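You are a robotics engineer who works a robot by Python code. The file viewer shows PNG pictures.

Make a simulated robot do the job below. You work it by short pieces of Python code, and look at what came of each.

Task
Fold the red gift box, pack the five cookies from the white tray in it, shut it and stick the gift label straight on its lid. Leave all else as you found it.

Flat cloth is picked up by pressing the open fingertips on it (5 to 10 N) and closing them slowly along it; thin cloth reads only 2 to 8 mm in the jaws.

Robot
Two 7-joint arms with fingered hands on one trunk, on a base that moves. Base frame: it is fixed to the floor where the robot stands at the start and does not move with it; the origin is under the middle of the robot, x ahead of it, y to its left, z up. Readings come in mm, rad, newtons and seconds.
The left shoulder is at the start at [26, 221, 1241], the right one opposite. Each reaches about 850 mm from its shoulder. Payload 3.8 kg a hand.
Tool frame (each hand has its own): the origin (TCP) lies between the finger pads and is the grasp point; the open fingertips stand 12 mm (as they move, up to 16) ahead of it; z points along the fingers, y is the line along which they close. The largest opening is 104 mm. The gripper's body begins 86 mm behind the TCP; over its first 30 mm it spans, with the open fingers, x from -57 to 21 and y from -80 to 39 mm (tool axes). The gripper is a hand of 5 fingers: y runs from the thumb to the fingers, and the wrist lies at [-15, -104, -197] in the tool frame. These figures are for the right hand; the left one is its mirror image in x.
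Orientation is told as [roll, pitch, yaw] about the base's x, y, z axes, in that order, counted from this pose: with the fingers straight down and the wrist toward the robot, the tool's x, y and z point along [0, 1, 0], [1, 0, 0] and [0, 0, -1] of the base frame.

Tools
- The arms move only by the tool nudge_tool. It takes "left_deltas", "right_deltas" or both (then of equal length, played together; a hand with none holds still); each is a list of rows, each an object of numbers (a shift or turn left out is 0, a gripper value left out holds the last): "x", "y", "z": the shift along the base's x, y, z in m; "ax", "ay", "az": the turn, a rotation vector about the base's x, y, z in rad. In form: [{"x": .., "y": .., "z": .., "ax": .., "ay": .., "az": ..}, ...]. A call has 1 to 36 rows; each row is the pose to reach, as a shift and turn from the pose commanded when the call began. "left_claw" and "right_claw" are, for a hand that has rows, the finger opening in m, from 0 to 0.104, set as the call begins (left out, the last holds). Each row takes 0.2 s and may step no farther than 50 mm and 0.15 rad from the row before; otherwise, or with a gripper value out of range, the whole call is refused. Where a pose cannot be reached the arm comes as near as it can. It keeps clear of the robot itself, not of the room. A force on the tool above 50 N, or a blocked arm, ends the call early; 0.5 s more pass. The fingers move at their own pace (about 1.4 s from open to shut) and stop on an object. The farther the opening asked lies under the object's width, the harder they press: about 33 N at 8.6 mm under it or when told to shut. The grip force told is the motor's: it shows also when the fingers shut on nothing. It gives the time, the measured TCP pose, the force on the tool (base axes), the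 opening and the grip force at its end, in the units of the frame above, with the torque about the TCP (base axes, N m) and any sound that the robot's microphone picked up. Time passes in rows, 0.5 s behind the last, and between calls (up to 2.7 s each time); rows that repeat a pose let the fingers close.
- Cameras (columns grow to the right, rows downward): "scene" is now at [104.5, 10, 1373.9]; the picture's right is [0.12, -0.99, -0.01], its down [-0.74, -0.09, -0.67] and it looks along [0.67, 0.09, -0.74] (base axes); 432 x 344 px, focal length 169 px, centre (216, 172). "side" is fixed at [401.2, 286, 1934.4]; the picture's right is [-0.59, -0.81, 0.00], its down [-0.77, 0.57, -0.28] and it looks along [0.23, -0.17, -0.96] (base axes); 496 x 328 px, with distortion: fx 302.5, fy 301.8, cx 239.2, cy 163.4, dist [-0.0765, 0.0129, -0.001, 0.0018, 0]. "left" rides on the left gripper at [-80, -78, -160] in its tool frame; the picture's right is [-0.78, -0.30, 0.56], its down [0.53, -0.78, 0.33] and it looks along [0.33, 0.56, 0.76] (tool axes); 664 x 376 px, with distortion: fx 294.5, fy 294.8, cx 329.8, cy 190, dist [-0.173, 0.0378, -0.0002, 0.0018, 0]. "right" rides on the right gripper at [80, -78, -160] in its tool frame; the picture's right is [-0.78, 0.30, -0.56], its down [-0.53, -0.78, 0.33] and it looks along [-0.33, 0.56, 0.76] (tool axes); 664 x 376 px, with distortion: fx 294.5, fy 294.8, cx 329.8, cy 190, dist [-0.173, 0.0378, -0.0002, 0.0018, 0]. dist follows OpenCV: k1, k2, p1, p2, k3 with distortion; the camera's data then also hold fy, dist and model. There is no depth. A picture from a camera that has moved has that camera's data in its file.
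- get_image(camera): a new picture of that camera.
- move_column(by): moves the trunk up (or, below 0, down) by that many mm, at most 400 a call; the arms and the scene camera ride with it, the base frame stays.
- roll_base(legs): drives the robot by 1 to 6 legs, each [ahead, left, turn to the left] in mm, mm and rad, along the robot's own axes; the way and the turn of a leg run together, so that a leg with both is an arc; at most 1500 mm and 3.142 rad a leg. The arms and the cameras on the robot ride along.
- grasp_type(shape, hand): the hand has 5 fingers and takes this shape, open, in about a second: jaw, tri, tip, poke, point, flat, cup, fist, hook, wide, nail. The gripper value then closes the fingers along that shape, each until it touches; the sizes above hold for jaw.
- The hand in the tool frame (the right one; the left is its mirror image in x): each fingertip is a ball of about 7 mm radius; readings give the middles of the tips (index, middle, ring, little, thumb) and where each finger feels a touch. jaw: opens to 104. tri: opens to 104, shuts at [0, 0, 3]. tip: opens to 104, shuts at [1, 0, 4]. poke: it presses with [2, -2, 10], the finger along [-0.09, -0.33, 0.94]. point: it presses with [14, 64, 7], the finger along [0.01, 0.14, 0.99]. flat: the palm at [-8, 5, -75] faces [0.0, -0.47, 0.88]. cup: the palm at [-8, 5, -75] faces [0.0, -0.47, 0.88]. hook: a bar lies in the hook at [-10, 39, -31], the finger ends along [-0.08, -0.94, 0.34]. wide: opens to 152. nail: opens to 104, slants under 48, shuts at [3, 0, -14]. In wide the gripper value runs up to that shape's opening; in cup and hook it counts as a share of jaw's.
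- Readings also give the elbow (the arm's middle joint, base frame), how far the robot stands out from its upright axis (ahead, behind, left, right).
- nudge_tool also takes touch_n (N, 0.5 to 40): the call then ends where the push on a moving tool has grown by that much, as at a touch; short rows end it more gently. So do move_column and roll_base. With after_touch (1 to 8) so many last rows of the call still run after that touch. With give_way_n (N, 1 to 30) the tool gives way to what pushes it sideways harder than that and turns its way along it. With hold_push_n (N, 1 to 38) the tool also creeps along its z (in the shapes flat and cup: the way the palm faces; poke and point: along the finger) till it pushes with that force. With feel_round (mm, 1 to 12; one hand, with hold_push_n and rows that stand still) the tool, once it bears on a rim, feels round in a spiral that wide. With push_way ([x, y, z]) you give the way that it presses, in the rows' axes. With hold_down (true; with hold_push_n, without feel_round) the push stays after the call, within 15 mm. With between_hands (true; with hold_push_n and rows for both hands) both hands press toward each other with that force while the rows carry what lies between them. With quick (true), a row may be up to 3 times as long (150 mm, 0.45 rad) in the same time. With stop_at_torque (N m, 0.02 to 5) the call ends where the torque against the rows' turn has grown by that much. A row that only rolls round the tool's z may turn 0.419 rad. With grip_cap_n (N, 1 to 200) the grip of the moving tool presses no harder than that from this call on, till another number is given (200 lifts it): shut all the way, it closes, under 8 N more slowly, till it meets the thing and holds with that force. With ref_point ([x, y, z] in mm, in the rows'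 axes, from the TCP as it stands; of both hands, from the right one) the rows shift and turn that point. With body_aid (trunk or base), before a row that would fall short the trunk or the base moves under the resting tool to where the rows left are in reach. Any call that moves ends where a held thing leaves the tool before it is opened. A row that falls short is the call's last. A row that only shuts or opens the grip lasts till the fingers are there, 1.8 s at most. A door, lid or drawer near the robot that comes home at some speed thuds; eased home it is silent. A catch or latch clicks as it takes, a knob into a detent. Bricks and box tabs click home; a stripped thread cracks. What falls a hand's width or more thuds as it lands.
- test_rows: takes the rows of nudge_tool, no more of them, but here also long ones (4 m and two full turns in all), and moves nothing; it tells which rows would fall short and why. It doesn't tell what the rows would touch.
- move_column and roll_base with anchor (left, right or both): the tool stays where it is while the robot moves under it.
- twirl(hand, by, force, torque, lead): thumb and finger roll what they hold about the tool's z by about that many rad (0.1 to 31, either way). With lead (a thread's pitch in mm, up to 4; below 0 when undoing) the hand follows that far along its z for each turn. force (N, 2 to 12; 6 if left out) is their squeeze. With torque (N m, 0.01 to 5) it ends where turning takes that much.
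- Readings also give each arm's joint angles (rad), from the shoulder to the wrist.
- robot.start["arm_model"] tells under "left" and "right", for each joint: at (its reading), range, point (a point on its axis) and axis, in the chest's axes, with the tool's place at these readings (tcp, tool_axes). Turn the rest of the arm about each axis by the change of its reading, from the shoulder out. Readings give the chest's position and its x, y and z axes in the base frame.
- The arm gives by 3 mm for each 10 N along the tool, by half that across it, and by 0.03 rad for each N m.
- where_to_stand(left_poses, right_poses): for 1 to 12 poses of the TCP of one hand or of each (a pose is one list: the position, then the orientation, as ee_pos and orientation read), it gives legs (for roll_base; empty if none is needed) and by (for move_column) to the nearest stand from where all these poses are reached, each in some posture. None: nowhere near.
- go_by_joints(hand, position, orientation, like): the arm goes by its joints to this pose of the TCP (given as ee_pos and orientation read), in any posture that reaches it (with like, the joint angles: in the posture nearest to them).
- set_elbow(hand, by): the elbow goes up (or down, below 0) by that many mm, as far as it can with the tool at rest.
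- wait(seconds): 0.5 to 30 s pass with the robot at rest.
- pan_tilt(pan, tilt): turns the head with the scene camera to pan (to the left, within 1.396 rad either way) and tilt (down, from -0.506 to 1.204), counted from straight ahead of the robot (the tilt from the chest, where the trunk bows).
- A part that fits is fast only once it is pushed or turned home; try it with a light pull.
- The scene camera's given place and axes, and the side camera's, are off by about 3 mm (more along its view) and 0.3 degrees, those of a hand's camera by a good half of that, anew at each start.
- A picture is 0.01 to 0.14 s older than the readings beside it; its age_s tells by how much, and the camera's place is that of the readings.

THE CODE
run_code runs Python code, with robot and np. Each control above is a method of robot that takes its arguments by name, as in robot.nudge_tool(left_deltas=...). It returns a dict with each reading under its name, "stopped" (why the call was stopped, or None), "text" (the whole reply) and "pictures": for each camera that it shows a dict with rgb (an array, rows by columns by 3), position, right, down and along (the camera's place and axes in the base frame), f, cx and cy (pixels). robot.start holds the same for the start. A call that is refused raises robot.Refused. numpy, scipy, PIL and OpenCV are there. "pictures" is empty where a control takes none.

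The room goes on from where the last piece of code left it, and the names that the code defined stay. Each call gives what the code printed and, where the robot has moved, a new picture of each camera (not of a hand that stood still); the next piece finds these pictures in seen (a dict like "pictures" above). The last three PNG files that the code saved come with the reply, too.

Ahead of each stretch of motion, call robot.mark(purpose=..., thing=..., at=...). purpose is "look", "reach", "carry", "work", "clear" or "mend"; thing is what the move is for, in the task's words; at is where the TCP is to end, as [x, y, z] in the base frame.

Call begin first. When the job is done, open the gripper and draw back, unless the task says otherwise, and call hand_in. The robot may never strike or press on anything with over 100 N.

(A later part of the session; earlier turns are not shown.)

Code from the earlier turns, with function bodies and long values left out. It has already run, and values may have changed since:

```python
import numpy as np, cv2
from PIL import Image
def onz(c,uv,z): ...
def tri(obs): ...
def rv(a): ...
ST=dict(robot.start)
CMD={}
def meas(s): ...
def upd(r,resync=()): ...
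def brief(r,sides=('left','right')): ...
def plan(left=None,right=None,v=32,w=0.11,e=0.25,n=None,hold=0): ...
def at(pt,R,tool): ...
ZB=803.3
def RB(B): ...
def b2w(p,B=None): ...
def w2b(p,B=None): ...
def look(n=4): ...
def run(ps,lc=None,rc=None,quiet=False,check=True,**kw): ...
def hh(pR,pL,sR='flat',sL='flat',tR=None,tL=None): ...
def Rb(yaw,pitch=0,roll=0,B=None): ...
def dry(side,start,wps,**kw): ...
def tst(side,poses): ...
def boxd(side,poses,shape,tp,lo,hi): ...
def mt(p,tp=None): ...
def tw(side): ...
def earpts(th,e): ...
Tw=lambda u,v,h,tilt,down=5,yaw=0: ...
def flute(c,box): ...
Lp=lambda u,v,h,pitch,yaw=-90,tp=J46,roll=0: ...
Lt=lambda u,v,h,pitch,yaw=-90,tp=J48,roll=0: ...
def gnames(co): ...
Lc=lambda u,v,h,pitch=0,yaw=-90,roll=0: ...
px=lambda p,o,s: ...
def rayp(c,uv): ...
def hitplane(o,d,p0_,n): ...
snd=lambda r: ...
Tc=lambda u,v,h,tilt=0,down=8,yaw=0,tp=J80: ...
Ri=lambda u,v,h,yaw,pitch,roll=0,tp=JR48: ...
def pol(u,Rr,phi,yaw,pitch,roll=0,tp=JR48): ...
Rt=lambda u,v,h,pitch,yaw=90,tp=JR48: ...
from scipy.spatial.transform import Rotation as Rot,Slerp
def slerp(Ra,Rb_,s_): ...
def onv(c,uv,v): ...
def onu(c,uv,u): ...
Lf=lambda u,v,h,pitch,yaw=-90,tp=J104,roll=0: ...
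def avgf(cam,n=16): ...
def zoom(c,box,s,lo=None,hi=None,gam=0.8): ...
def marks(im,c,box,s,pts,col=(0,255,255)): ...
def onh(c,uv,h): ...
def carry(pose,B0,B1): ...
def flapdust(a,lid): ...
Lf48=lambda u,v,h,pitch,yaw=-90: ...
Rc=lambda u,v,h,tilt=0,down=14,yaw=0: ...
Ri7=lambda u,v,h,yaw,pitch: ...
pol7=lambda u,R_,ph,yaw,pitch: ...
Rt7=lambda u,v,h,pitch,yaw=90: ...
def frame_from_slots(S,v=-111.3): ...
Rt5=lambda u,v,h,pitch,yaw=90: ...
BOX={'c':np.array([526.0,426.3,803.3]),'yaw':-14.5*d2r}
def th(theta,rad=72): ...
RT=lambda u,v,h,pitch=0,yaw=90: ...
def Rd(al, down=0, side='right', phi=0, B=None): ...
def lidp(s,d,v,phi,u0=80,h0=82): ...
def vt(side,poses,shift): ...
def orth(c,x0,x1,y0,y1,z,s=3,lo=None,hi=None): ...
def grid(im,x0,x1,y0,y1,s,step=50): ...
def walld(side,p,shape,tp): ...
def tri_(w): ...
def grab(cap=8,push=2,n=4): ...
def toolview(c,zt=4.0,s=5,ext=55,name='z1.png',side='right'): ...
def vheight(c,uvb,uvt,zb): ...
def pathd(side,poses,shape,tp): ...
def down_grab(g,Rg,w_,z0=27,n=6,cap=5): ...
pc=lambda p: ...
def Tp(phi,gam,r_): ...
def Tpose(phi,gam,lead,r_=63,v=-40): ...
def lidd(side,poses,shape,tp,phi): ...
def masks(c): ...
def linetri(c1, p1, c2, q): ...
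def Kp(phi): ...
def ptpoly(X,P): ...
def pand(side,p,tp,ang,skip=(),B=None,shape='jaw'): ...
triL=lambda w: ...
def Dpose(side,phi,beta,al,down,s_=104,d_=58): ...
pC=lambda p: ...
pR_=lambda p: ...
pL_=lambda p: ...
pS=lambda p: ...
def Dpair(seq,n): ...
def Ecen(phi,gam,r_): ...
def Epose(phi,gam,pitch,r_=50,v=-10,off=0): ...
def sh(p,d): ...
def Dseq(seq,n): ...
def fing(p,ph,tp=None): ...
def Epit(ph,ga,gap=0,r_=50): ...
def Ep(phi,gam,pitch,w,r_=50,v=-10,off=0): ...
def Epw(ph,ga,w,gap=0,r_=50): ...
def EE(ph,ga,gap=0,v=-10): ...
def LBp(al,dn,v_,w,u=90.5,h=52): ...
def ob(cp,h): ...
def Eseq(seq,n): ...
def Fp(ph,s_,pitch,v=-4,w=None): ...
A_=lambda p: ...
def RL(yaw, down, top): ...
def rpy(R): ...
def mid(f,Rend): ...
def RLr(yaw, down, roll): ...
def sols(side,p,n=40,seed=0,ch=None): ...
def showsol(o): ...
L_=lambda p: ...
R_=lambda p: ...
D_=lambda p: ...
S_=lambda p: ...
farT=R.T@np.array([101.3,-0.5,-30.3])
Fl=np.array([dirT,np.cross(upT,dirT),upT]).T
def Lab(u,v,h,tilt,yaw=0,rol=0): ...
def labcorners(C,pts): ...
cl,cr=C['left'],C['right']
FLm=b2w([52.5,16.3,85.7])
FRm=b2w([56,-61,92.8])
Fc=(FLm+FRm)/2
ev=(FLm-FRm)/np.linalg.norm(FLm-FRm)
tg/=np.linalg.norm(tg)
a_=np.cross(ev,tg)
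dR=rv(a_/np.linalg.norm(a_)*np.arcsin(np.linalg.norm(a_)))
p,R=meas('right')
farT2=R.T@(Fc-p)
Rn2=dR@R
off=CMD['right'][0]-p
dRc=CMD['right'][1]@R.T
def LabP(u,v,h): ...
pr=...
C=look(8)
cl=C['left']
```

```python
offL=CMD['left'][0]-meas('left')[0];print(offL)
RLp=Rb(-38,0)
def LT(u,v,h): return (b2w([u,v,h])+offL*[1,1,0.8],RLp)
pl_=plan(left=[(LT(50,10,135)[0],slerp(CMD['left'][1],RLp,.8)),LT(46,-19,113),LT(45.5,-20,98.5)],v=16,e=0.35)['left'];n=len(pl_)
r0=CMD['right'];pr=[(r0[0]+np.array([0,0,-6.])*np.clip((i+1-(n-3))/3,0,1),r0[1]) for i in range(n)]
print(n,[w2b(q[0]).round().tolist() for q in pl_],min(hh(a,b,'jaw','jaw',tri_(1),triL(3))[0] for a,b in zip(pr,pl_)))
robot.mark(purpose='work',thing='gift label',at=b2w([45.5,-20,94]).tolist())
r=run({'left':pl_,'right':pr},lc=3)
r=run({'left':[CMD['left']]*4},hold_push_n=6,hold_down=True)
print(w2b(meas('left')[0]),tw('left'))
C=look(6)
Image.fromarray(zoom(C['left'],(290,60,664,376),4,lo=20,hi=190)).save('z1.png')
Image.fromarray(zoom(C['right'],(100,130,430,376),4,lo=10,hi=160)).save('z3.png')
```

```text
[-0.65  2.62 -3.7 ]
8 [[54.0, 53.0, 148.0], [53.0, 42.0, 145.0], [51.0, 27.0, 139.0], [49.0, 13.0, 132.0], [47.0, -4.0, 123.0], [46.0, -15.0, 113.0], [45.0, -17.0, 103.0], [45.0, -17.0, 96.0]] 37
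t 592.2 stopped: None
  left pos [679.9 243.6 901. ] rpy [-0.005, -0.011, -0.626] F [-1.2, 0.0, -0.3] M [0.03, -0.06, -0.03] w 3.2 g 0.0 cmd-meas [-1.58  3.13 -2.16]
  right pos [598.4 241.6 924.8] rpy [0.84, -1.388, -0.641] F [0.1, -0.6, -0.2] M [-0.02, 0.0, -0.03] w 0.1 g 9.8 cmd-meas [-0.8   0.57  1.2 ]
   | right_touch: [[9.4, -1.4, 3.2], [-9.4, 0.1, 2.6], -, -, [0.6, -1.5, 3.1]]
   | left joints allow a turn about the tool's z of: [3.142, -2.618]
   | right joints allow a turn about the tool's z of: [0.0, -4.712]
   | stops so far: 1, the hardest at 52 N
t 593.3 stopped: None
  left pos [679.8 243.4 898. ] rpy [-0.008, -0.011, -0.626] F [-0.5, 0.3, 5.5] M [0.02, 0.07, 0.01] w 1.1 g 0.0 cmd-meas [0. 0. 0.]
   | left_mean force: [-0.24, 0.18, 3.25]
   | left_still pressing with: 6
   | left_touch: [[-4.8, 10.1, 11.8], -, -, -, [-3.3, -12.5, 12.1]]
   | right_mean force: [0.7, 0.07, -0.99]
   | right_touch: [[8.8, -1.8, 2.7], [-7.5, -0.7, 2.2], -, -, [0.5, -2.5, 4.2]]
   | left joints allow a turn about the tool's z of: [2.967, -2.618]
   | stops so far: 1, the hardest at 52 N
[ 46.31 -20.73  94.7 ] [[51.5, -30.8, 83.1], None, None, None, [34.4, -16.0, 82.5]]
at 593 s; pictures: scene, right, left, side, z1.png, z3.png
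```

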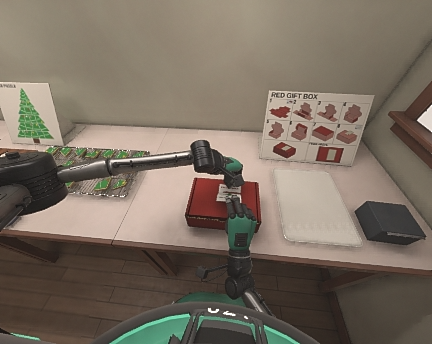

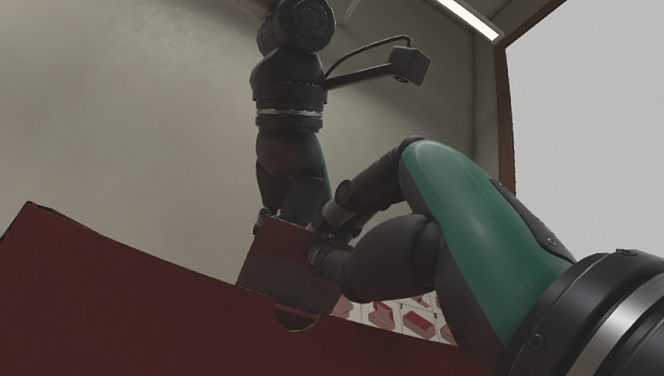

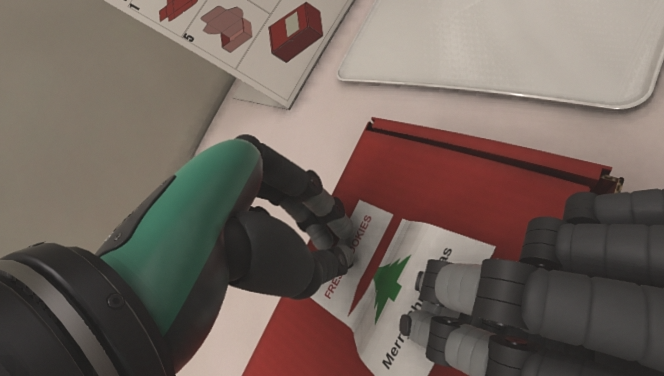

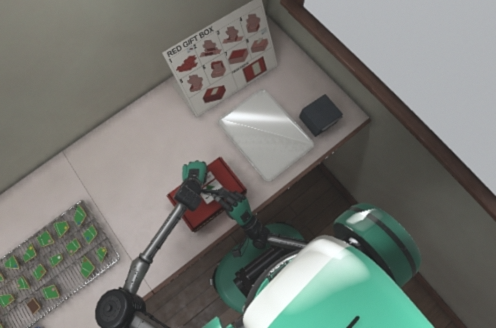

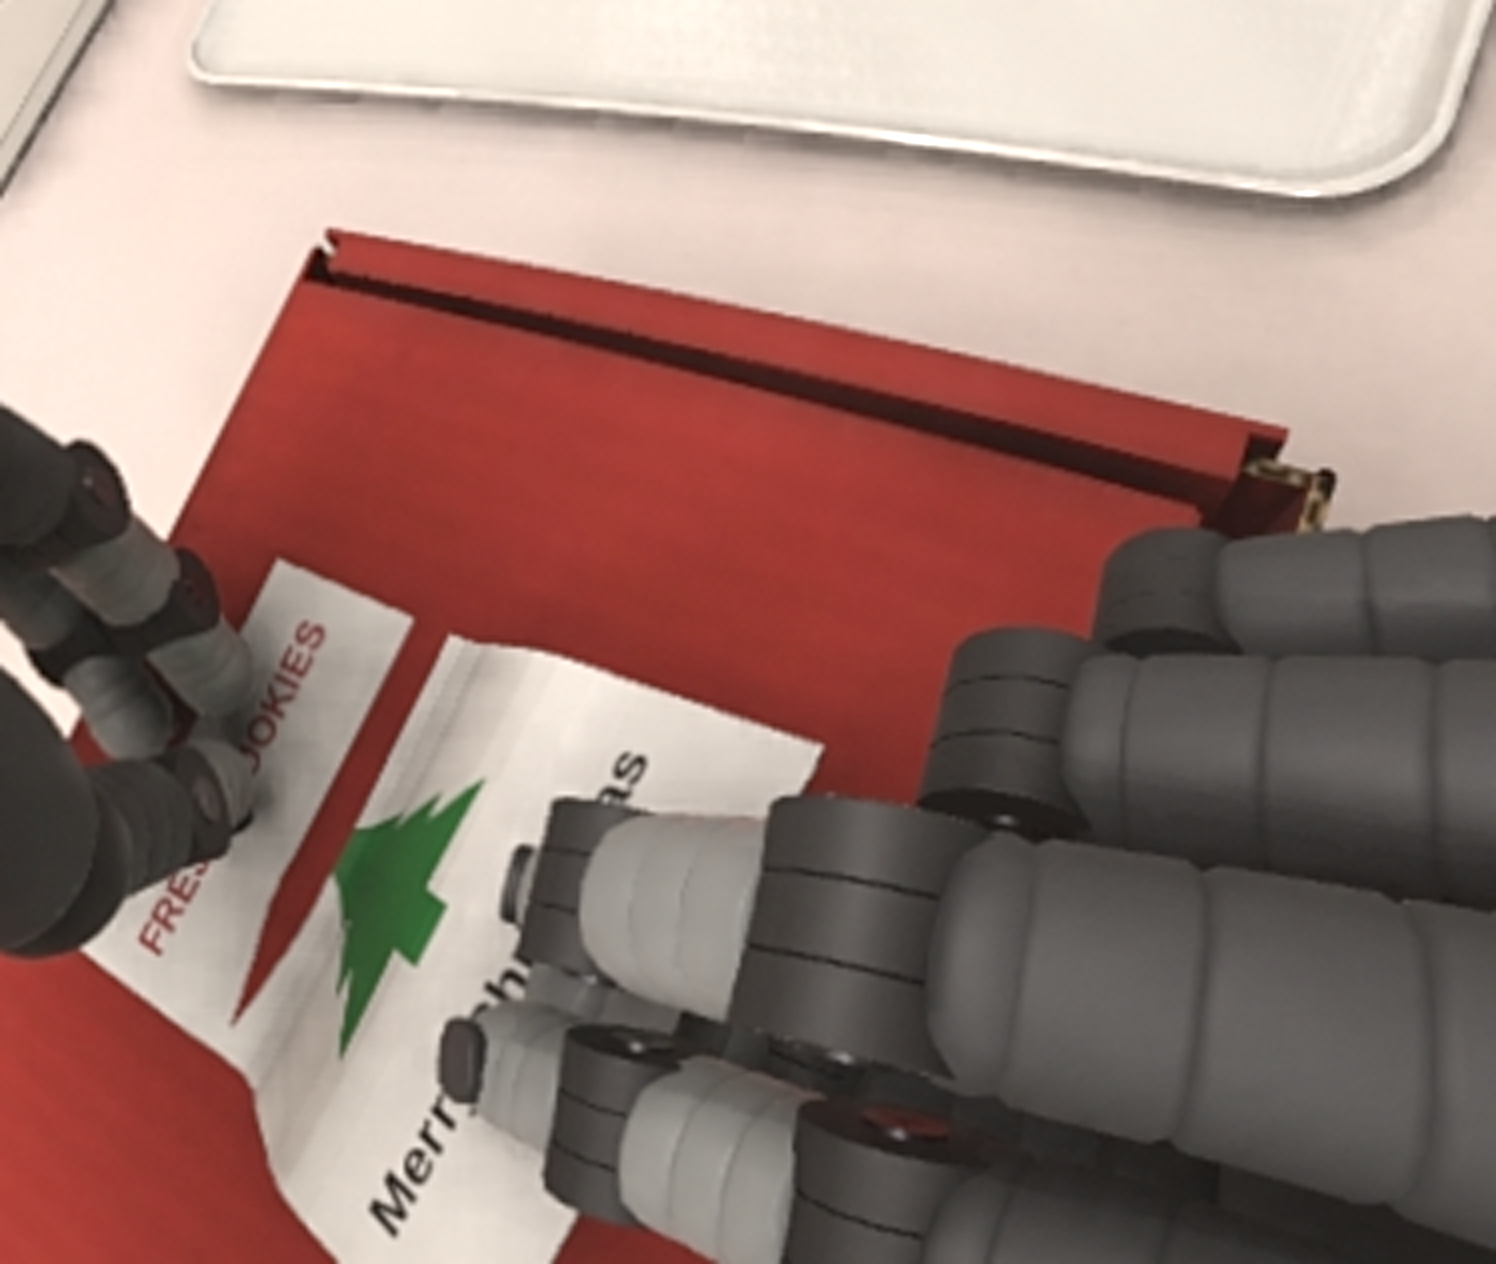

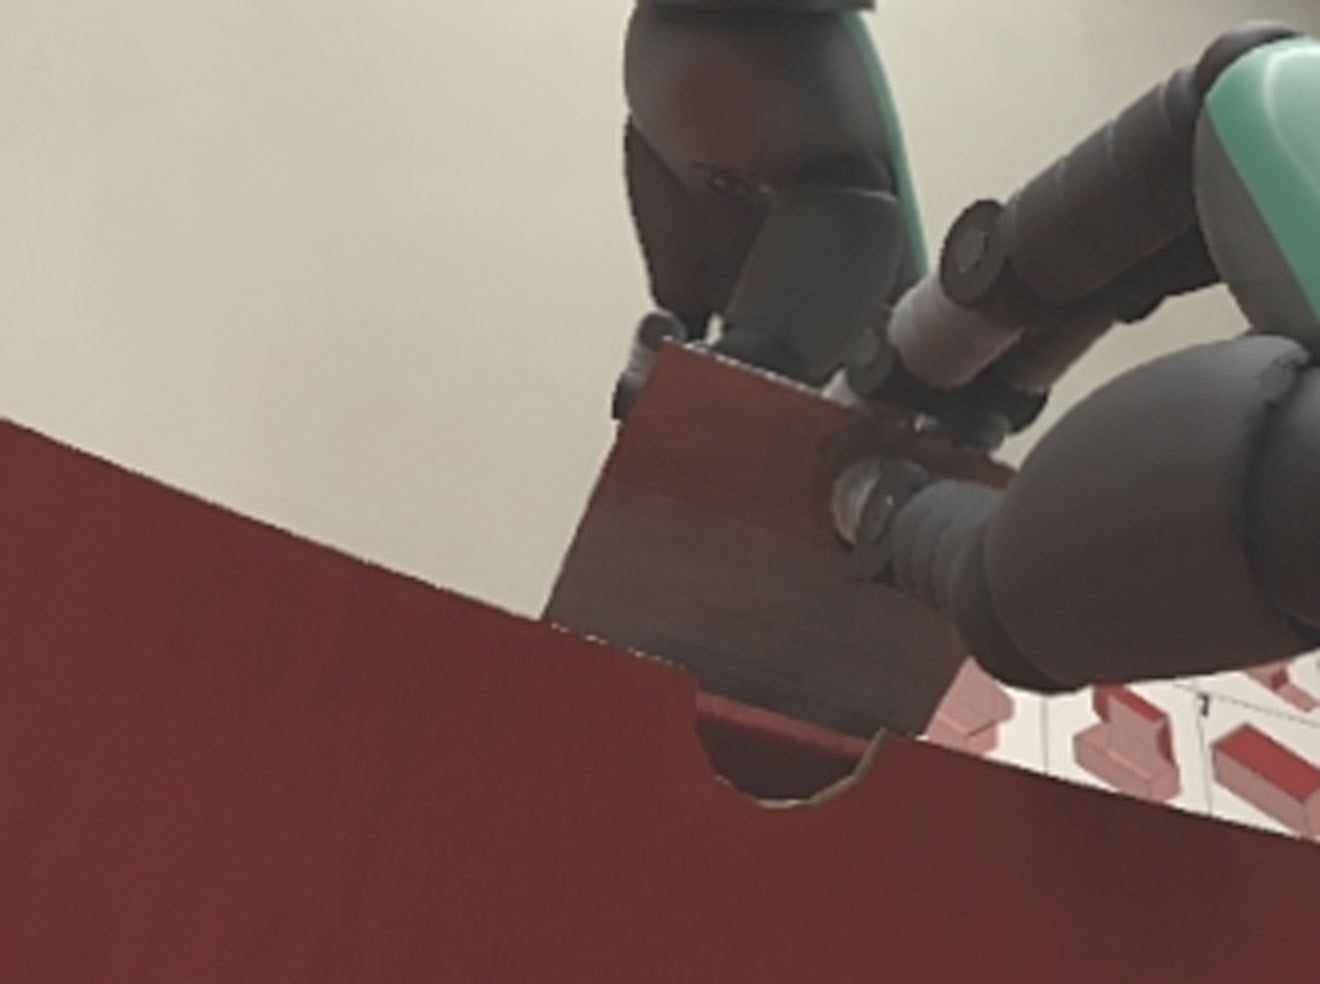

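```python
r0=CMD['right'];offR=r0[0]-meas('right')[0];zt=r0[1][:,2]
relR=[(r0[0]+np.array([0,0,dz])-zt*d,r0[1]) for d,dz in[(1,4),(8,6),(19,6),(30,5)]]
print([pand('right',(q[0]-offR,q[1]),tri_(12),{}) for q in relR])
for u_,v_,h_,tl,yw in[(-100,-55,62,25,22),(-100,-60,64,35,25),(-100,-70,62,30,25),(-100,-45,64,40,28)]:
    Rr=RB(BOX)@RL(yw,tl,'f');Bp=(b2w([u_,v_,h_]),Rr)
    pa=relR+dry('right',relR[-1],[(b2w([-104,(v_-25)/2,112]),slerp(r0[1],Rr,.55)),(b2w([-108,v_,80]),Rr),Bp],v=22,e=0.2)
    print(u_,v_,h_,tl,yw,len(pa),tst('right',pa),[pand('right',q,tri_(12),{}).get('front') for q in pa[3:]],boxd('right',pa,'jaw',tri_(12),(488,-470,750),(1200,900,802)),
      [hh(Bp,(b2w([uu,-20,94]),RLp),'jaw','jaw',tri_(12),triL(3))[0] for uu in(0,-50)])
```

```text
[{'lid': (10, 63), 'tuck': (10, 63), 'front': (8, 63), 'table': (6, 0)}, {'lid': (14, 65), 'tuck': (14, 65), 'front': (11, 63), 'table': (9, 0)}, {'lid': (18, 66), 'tuck': (18, 66), 'front': (15, 65), 'table': (10, 0)}, {'lid': (21, 67), 'tuck': (21, 67), 'front': (17, 66), 'table': (10, 0)}]
-100 -55 62 25 22 10 ('6, 7, 8, 9, 10', 'the arm would meet the', '8.0', '0.035') [(19, 66), (20, 68), (18, 69), (17, 69), (13, 24), (3, 24), (-3, 24)] 42 [78, 36]
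-100 -60 64 35 25 11 ok [(19, 66), (21, 67), (18, 69), (19, 69), (18, 69), (12, 24), (1, 24), (-5, 24)] 45 [74, 36]
-100 -70 62 30 25 11 ok [(19, 66), (21, 68), (18, 69), (18, 69), (18, 69), (10, 24), (1, 24), (-4, 24)] 42 [84, 41]
-100 -45 64 40 28 13 ok [(19, 66), (20, 67), (20, 69), (19, 69), (19, 69), (19, 69), (16, 24), (6, 24), (0, 24), (-6, 23)] 45 [61, 24]
at 593 s; pictures: scene, side
```

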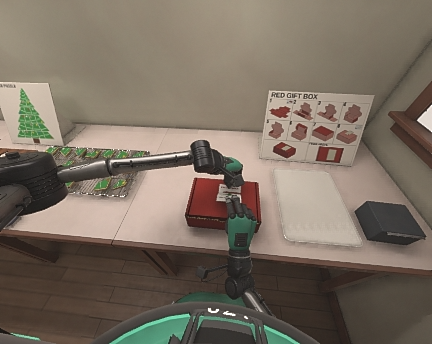

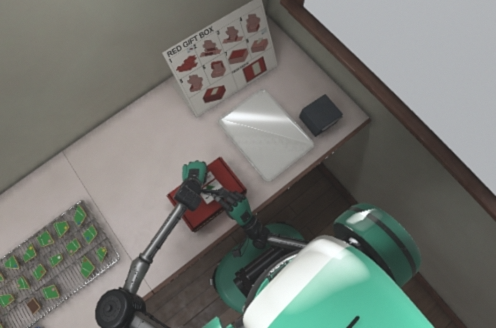

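```python
robot.mark(purpose='clear',thing='gift label',at=relR[-1][0].tolist())
r=run({'right':relR},rc=13);brief(r,['left'])
C=look(6)
Image.fromarray(zoom(C['left'],(290,60,664,376),4,lo=20,hi=190)).save('z1.png')
Image.fromarray(zoom(C['right'],(100,130,430,376),4,lo=10,hi=160)).save('z3.png')
```

```text
t 595.1 stopped: None
  right pos [566.5 235.8 935. ] rpy [0.841, -1.387, -0.643] F [0.3, -0.2, 0.0] M [0.0, 0.0, 0.02] w 17.0 g 0.2 cmd-meas [ 1.97  0.3  -0.19]
   | left_still pressing with: 6
   | left_touch: [[-5.5, 10.0, 12.4], [12.7, 6.4, 11.5], -, -, [-3.1, -13.3, 12.4]]
   | right_touch: [-, -, -, -, [1.0, -8.9, 4.4]]
   | right joints allow a turn about the tool's z of: [0.0, -4.538]
   | stops so far: 1, the hardest at 52 N
t 595.1 stopped: None
  left pos [679.6 243.6 897.5] rpy [-0.008, -0.009, -0.626] F [-0.1, 0.6, 4.1] M [0.04, 0.04, -0.02] w 3.3 g 0.2 cmd-meas [ 0.2 -0.2  0.5]
   | left_still pressing with: 6
   | left_touch: [[-5.5, 10.0, 12.4], [12.7, 6.4, 11.5], -, -, [-3.1, -13.3, 12.4]]
   | right_touch: [-, -, -, -, [1.0, -8.9, 4.4]]
   | right joints allow a turn about the tool's z of: [0.0, -4.538]
   | stops so far: 1, the hardest at 52 N
at 595 s; pictures: scene, right, side, z1.png, z3.png
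```

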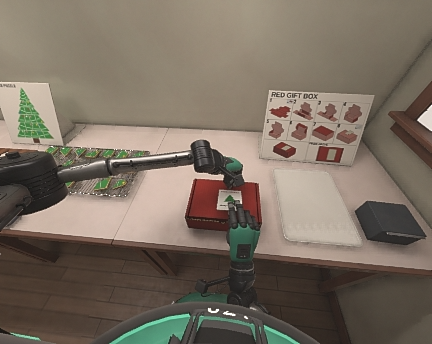

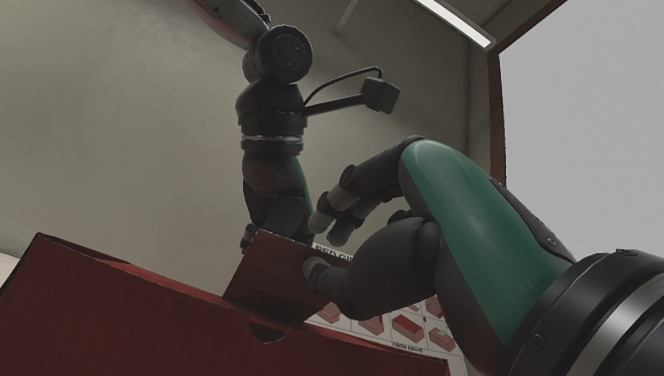

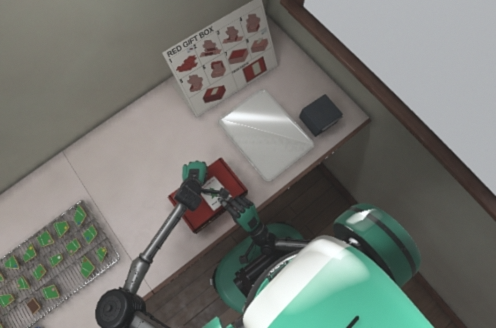

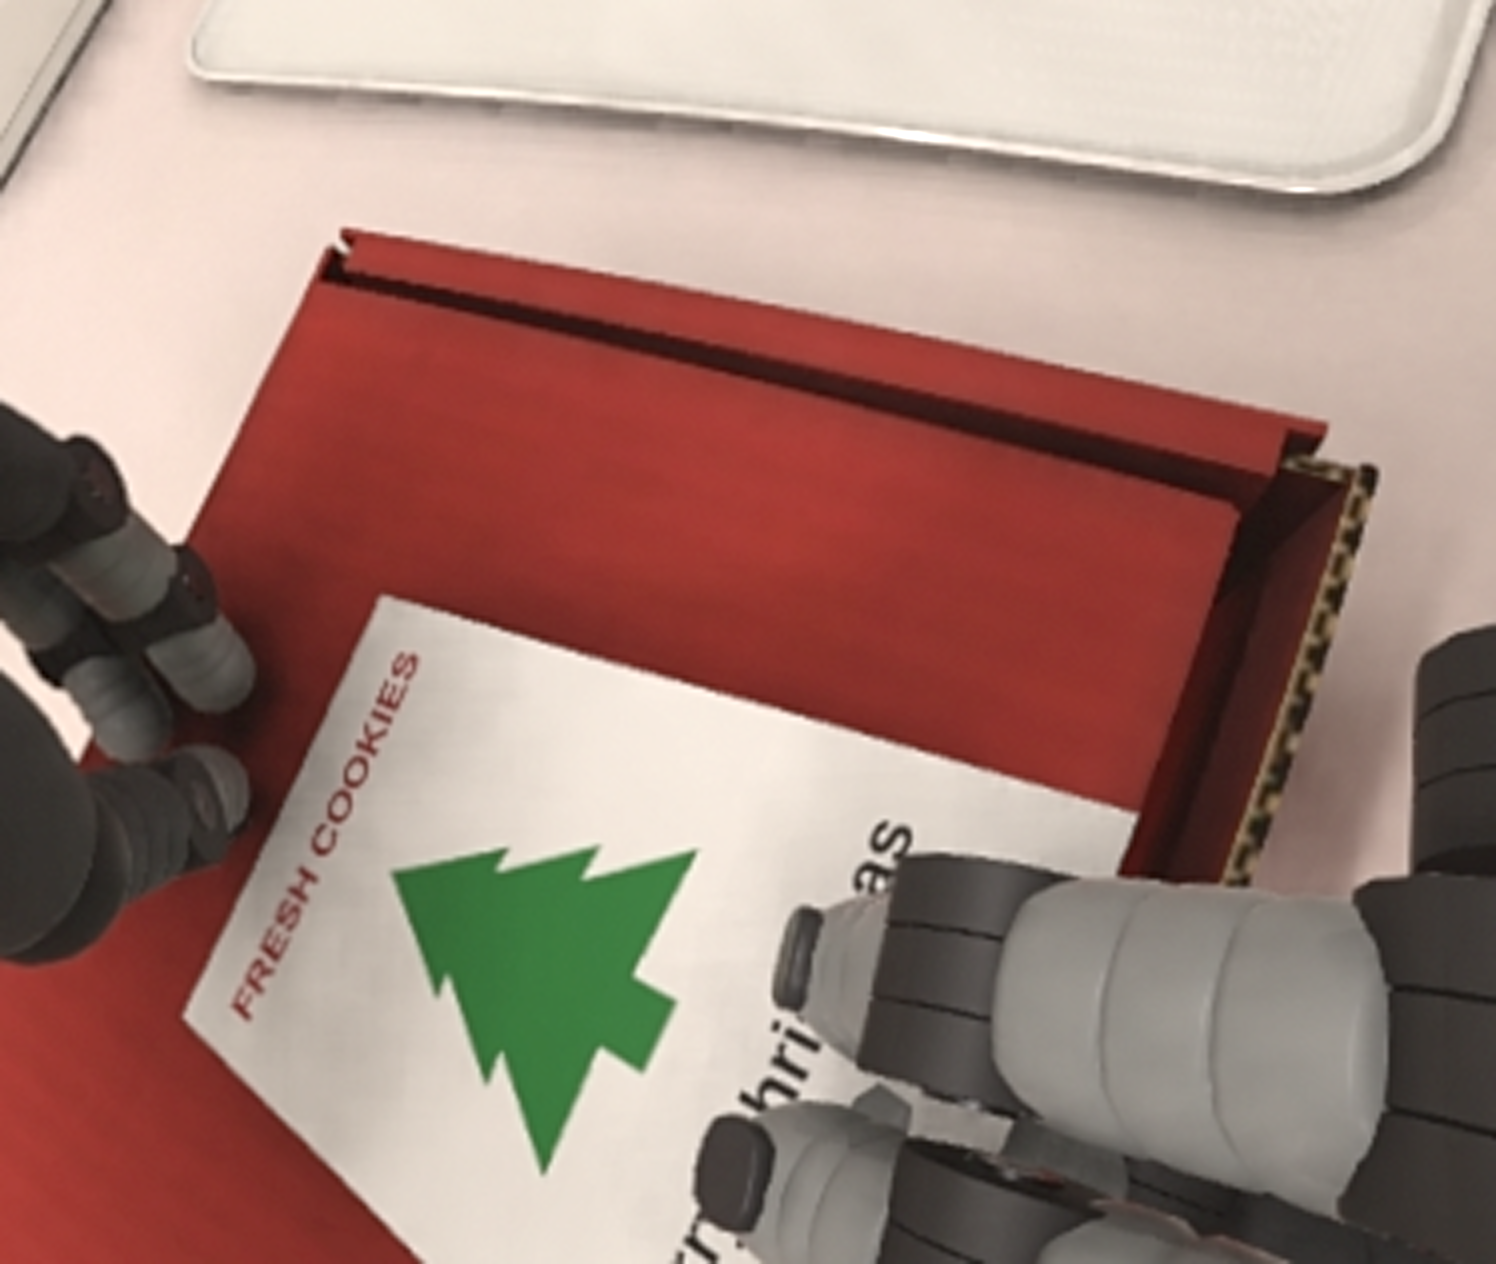

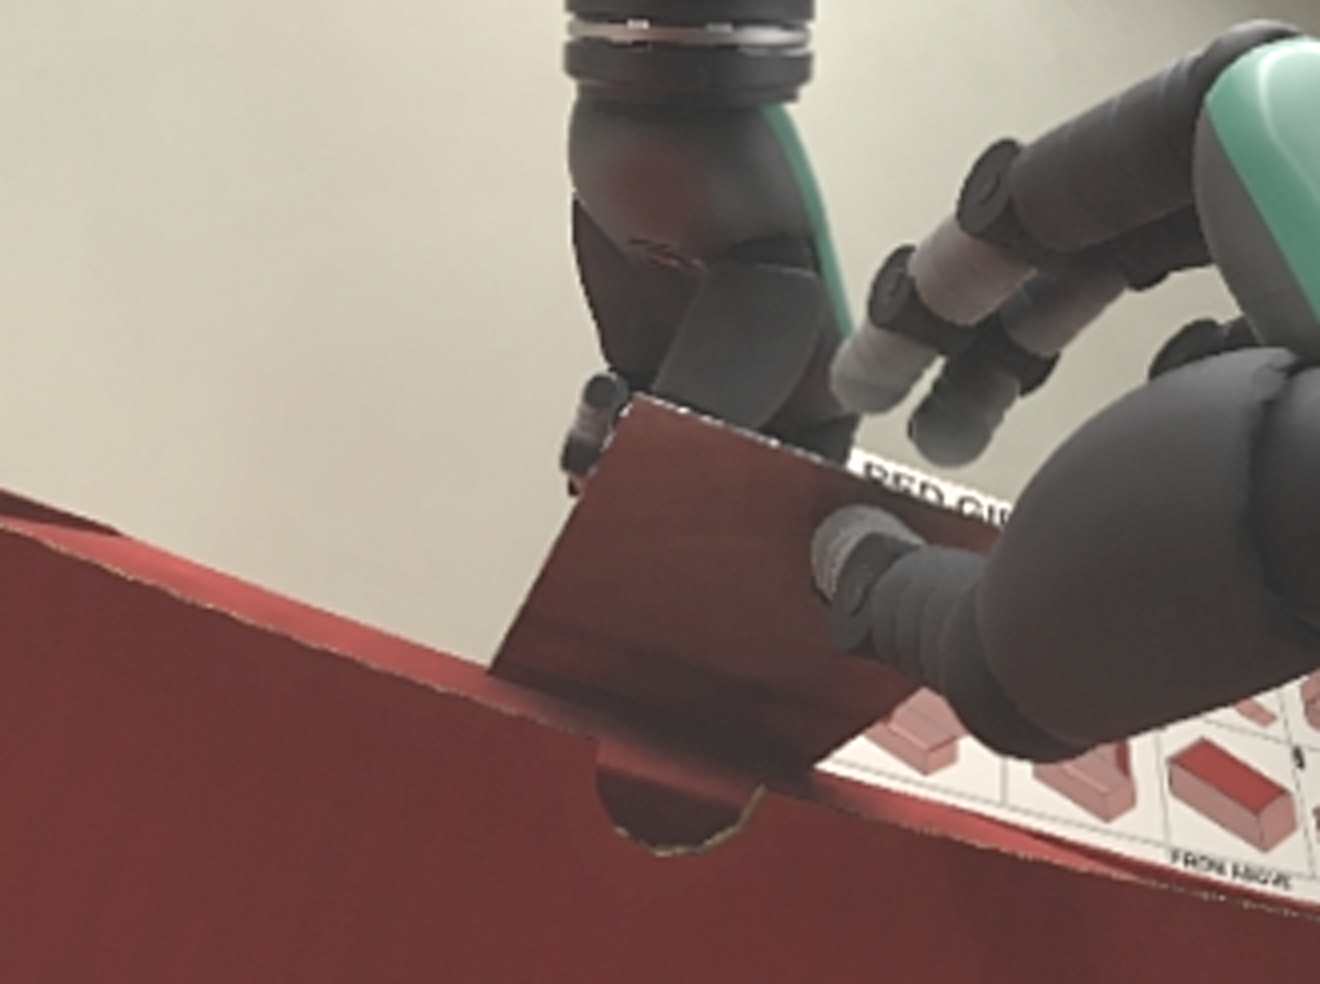

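```python
print(r['text'])
r=robot.wait(seconds=0.5);upd(r);print(r['text'][:1500])
C=look(8)
cl,cr=C['left'],C['right']
L_=lambda p:(cl,px(p,(290,60),4));R_=lambda p:(cr,px(p,(100,130),4))
for nm,v in {'FL':[L_((182,1018)),R_((490,672))],'FR':[L_((383,595)),R_((815,768))]}.items():
    X,e=tri(v);print(nm,w2b(X).round(1),np.round(e,1).tolist())
print('lid BR',ob(L_((318,281)),83),'FR',ob(L_((1240,512)),78.5))
Image.fromarray(zoom(C['right'],(220,190,380,330),8,lo=5,hi=110)).save('z3.png')
Image.fromarray(np.concatenate([zoom(C['scene'],(178,165,268,240),10,lo=20,hi=220),zoom(C['side'],(162,155,252,230),10,lo=20,hi=220)],1)).save('z2.png')
```

```text
clock: 595.1
left_ee_pos: [679.6, 243.6, 897.5]
left_orientation: [-0.008, -0.009, -0.626]
left_ft_force: [-0.1, 0.6, 4.1]
left_still pressing with: 6
left_moment: [0.04, 0.04, -0.02]
left_grip_width: 3.3
left_grasp_force: 0.2
left_shape: tri
left_fingertips: [[-9.0, 9.4, 4.8], [8.6, 8.9, 3.8], [24.7, -6.9, -56.0], [37.6, -7.7, -62.2], [1.7, -9.6, 3.1]]
left_touch: [[-5.5, 10.0, 12.4], [12.7, 6.4, 11.5], -, -, [-3.1, -13.3, 12.4]]
left_joint angles: [1.196, 0.639, -1.501, 1.827, 0.78, -0.937, 0.716]
left_elbow: [456.2, 610.2, 1135.5]
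right_ee_pos: [566.5, 235.8, 935.0]
right_orientation: [0.841, -1.387, -0.643]
right_ft_force: [0.3, -0.2, 0.0]
right_moment: [0.0, 0.0, 0.02]
right_grip_width: 17.0
right_grasp_force: 0.2
right_shape: tri
right_fingertips: [[8.4, 13.6, 4.2], [-8.3, 13.2, 3.7], [-25.2, -6.7, -58.1], [-36.5, -8.9, -64.7], [0.8, -16.9, 2.3]]
right_touch: [-, -, -, -, [1.0, -8.9, 4.4]]
right_joint angles: [-0.271, 0.281, -0.801, 1.758, 0.703, 1.044, -0.712]
right_elbow: [159.1, -47.2, 961.6]
right joints allow a turn about the tool's z of: [0.0, -4.538]
trunk travel left (down, up): [-312.0, 144.0]
robot x, y, heading: [204.8, 236.3, 0.007]
stands out: [532.0, 367.0, 435.0, 356.0]
chest position: [188.7, 236.9, 1240.2]
chest axes: [[0.9984, 0.009, -0.0561], [-0.0091, 1.0, -0.0001], [0.0561, 0.0006, 0.9984]]
head pan, tilt: [0.122, 0.78]
stops so far: 1, the hardest at 52 N
clock: 595.6
left_ee_pos: [679.7, 243.5, 897.5]
left_orientation: [-0.006, -0.011, -0.626]
left_ft_force: [-1.6, 0.6, 6.2]
left_mean force: [-0.12, 0.78, 5.38]
left_still pressing with: 6
left_moment: [0.0, 0.03, -0.04]
left_grip_width: 3.2
left_grasp_force: 0.1
left_shape: tri
left_fingertips: [[-9.0, 9.4, 4.8], [8.6, 8.9, 3.8], [24.7, -6.9, -56.0], [37.6, -7.7, -62.2], [1.7, -9.6, 3.1]]
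left_touch: [[-5.2, 10.5, 11.9], [12.8, 6.5, 12.1], -, -, [-3.3, -12.8, 12.2]]
left_joint angles: [1.194, 0.637, -1.501, 1.826, 0.778, -0.935, 0.714]
left_elbow: [456.2, 610.2, 1135.5]
right_ee_pos: [566.4, 235.8, 935.0]
right_orientation: [0.841, -1.387, -0.643]
right_ft_force: [0.4, -0.2, -0.1]
right_mean force: [0.15, 0.18, 0.1]
right_moment: [-0.01, 0.0, 0.02]
right_grip_width: 14.6
right_grasp_force: 0.1
right_shape: tri
right_fingertips: [[8.4, 13.6, 4.2], [-8.3, 13.2, 3.7], [-25.4, -7.3, -56.6], [-37.2, -8.7, -62.0], [1.5, -15.7, 2.9]]
right_touch: [-, -, -, -, [0.1, -8.1, 5.7]]
right_joint angles: [-0.269, 0.279, -0.801, 1.756, 0.703, 1.044, -0.712]
right_elbow: [159.1, -47.2, 961.6]
trunk travel left (down, up): [-312.0, 144.0]
robot x, y, heading: [204.8, 236.3, 0.007]
stands out: [532.0, 367.0, 435.0, 356.0]
chest position: [188.4, 237.0, 1240.2]
chest axes: [[0.9984, 0.0091, -0.0558], [-0.0091, 1.0, -0.0001], [0.0558, 0.0006, 0.9984]]
head pan, tilt: [0.122, 0.78]
stops so far: 1, the hardest at 52 N
FL [30.6 20.2 81.7] [[1.6, -1.9], [-1.5, -1.2]]
FR [ 31.8 -57.1  81.8] [[1.8, -1.9], [-1.7, -0.6]]
lid BR [73.7, -107.0, 83.0] FR [-77.2, -107.9, 78.5]
at 596 s; pictures: scene, side, z3.png, z2.png
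```

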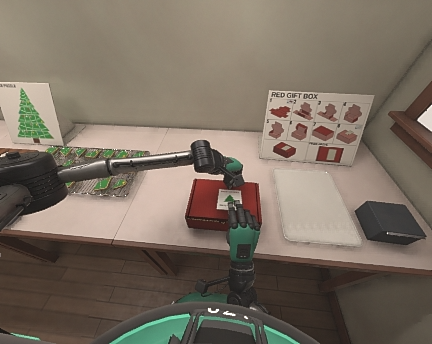

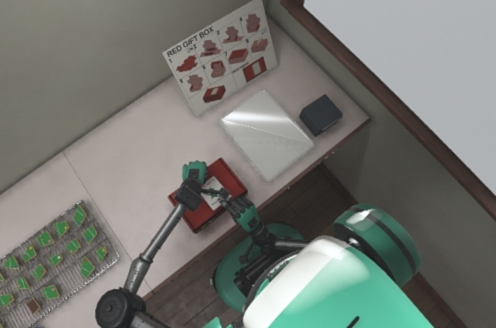

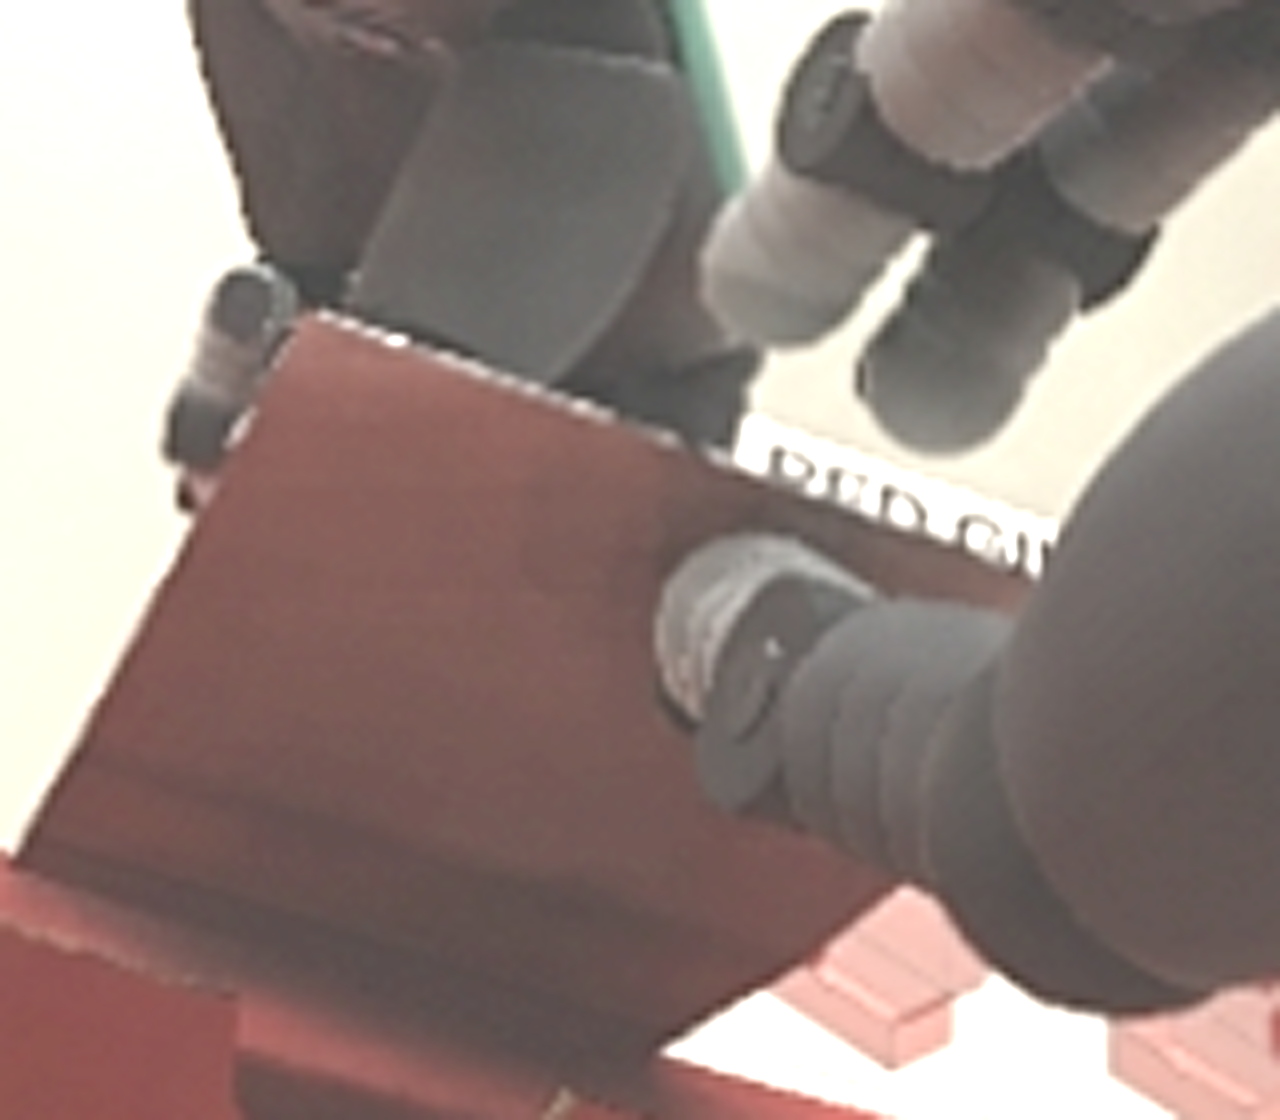

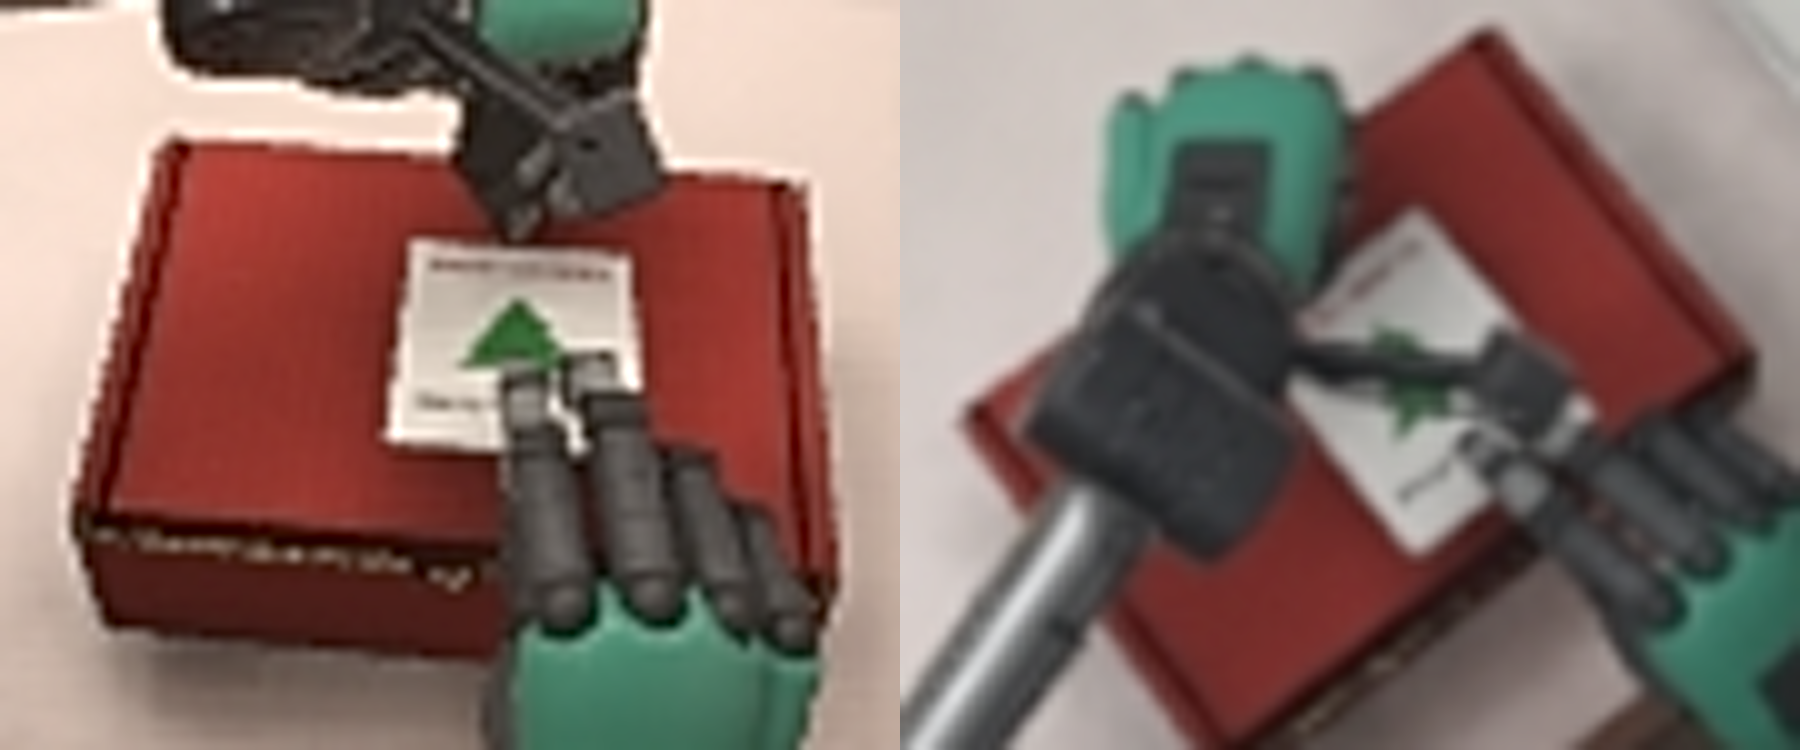

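```python
robot.mark(purpose='mend',thing='gift label',at=(CMD['right'][0]+[24,4,0]).tolist())
l0=meas('left');l0=(l0[0]+offL*[1,1,0.8],RLp);CMD['left']=meas('left')
pl_=[(CMD['left'][0]+np.array(d,float),CMD['left'][1]) for d in[(0,0,5),(2,1,15),(5,3,26),(7,4,32)]]
r=run({'left':pl_,'right':[CMD['right']]*4},rc=0,grip_cap_n=8)
C=look(6)
Image.fromarray(zoom(C['left'],(330,60,664,376),4,lo=20,hi=190)).save('z1.png')
Image.fromarray(zoom(C['right'],(100,130,430,376),4,lo=10,hi=160)).save('z3.png')
```

```text
t 597.0 stopped: None
  left pos [688.2 248.9 926.2] rpy [-0.006, -0.009, -0.626] F [0.4, 1.0, 0.2] M [0.01, -0.03, 0.01] w 4.1 g 0.1 cmd-meas [-1.5 -1.4  3.3]
  right pos [567.  235.7 934.8] rpy [0.841, -1.387, -0.641] F [-0.2, 0.1, 0.4] M [-0.01, -0.04, 0.0] w 4.0 g 7.9 cmd-meas [1.47 0.4  0.01]
   | right_touch: [[7.3, -3.1, 1.6], [-7.4, -1.7, 1.1], -, -, [1.4, -3.2, 2.6]]
   | left joints allow a turn about the tool's z of: [2.967, -2.618]
   | right joints allow a turn about the tool's z of: [0.0, -4.538]
   | stops so far: 1, the hardest at 52 N
at 597 s; pictures: scene, right, left, side, z1.png, z3.png
```

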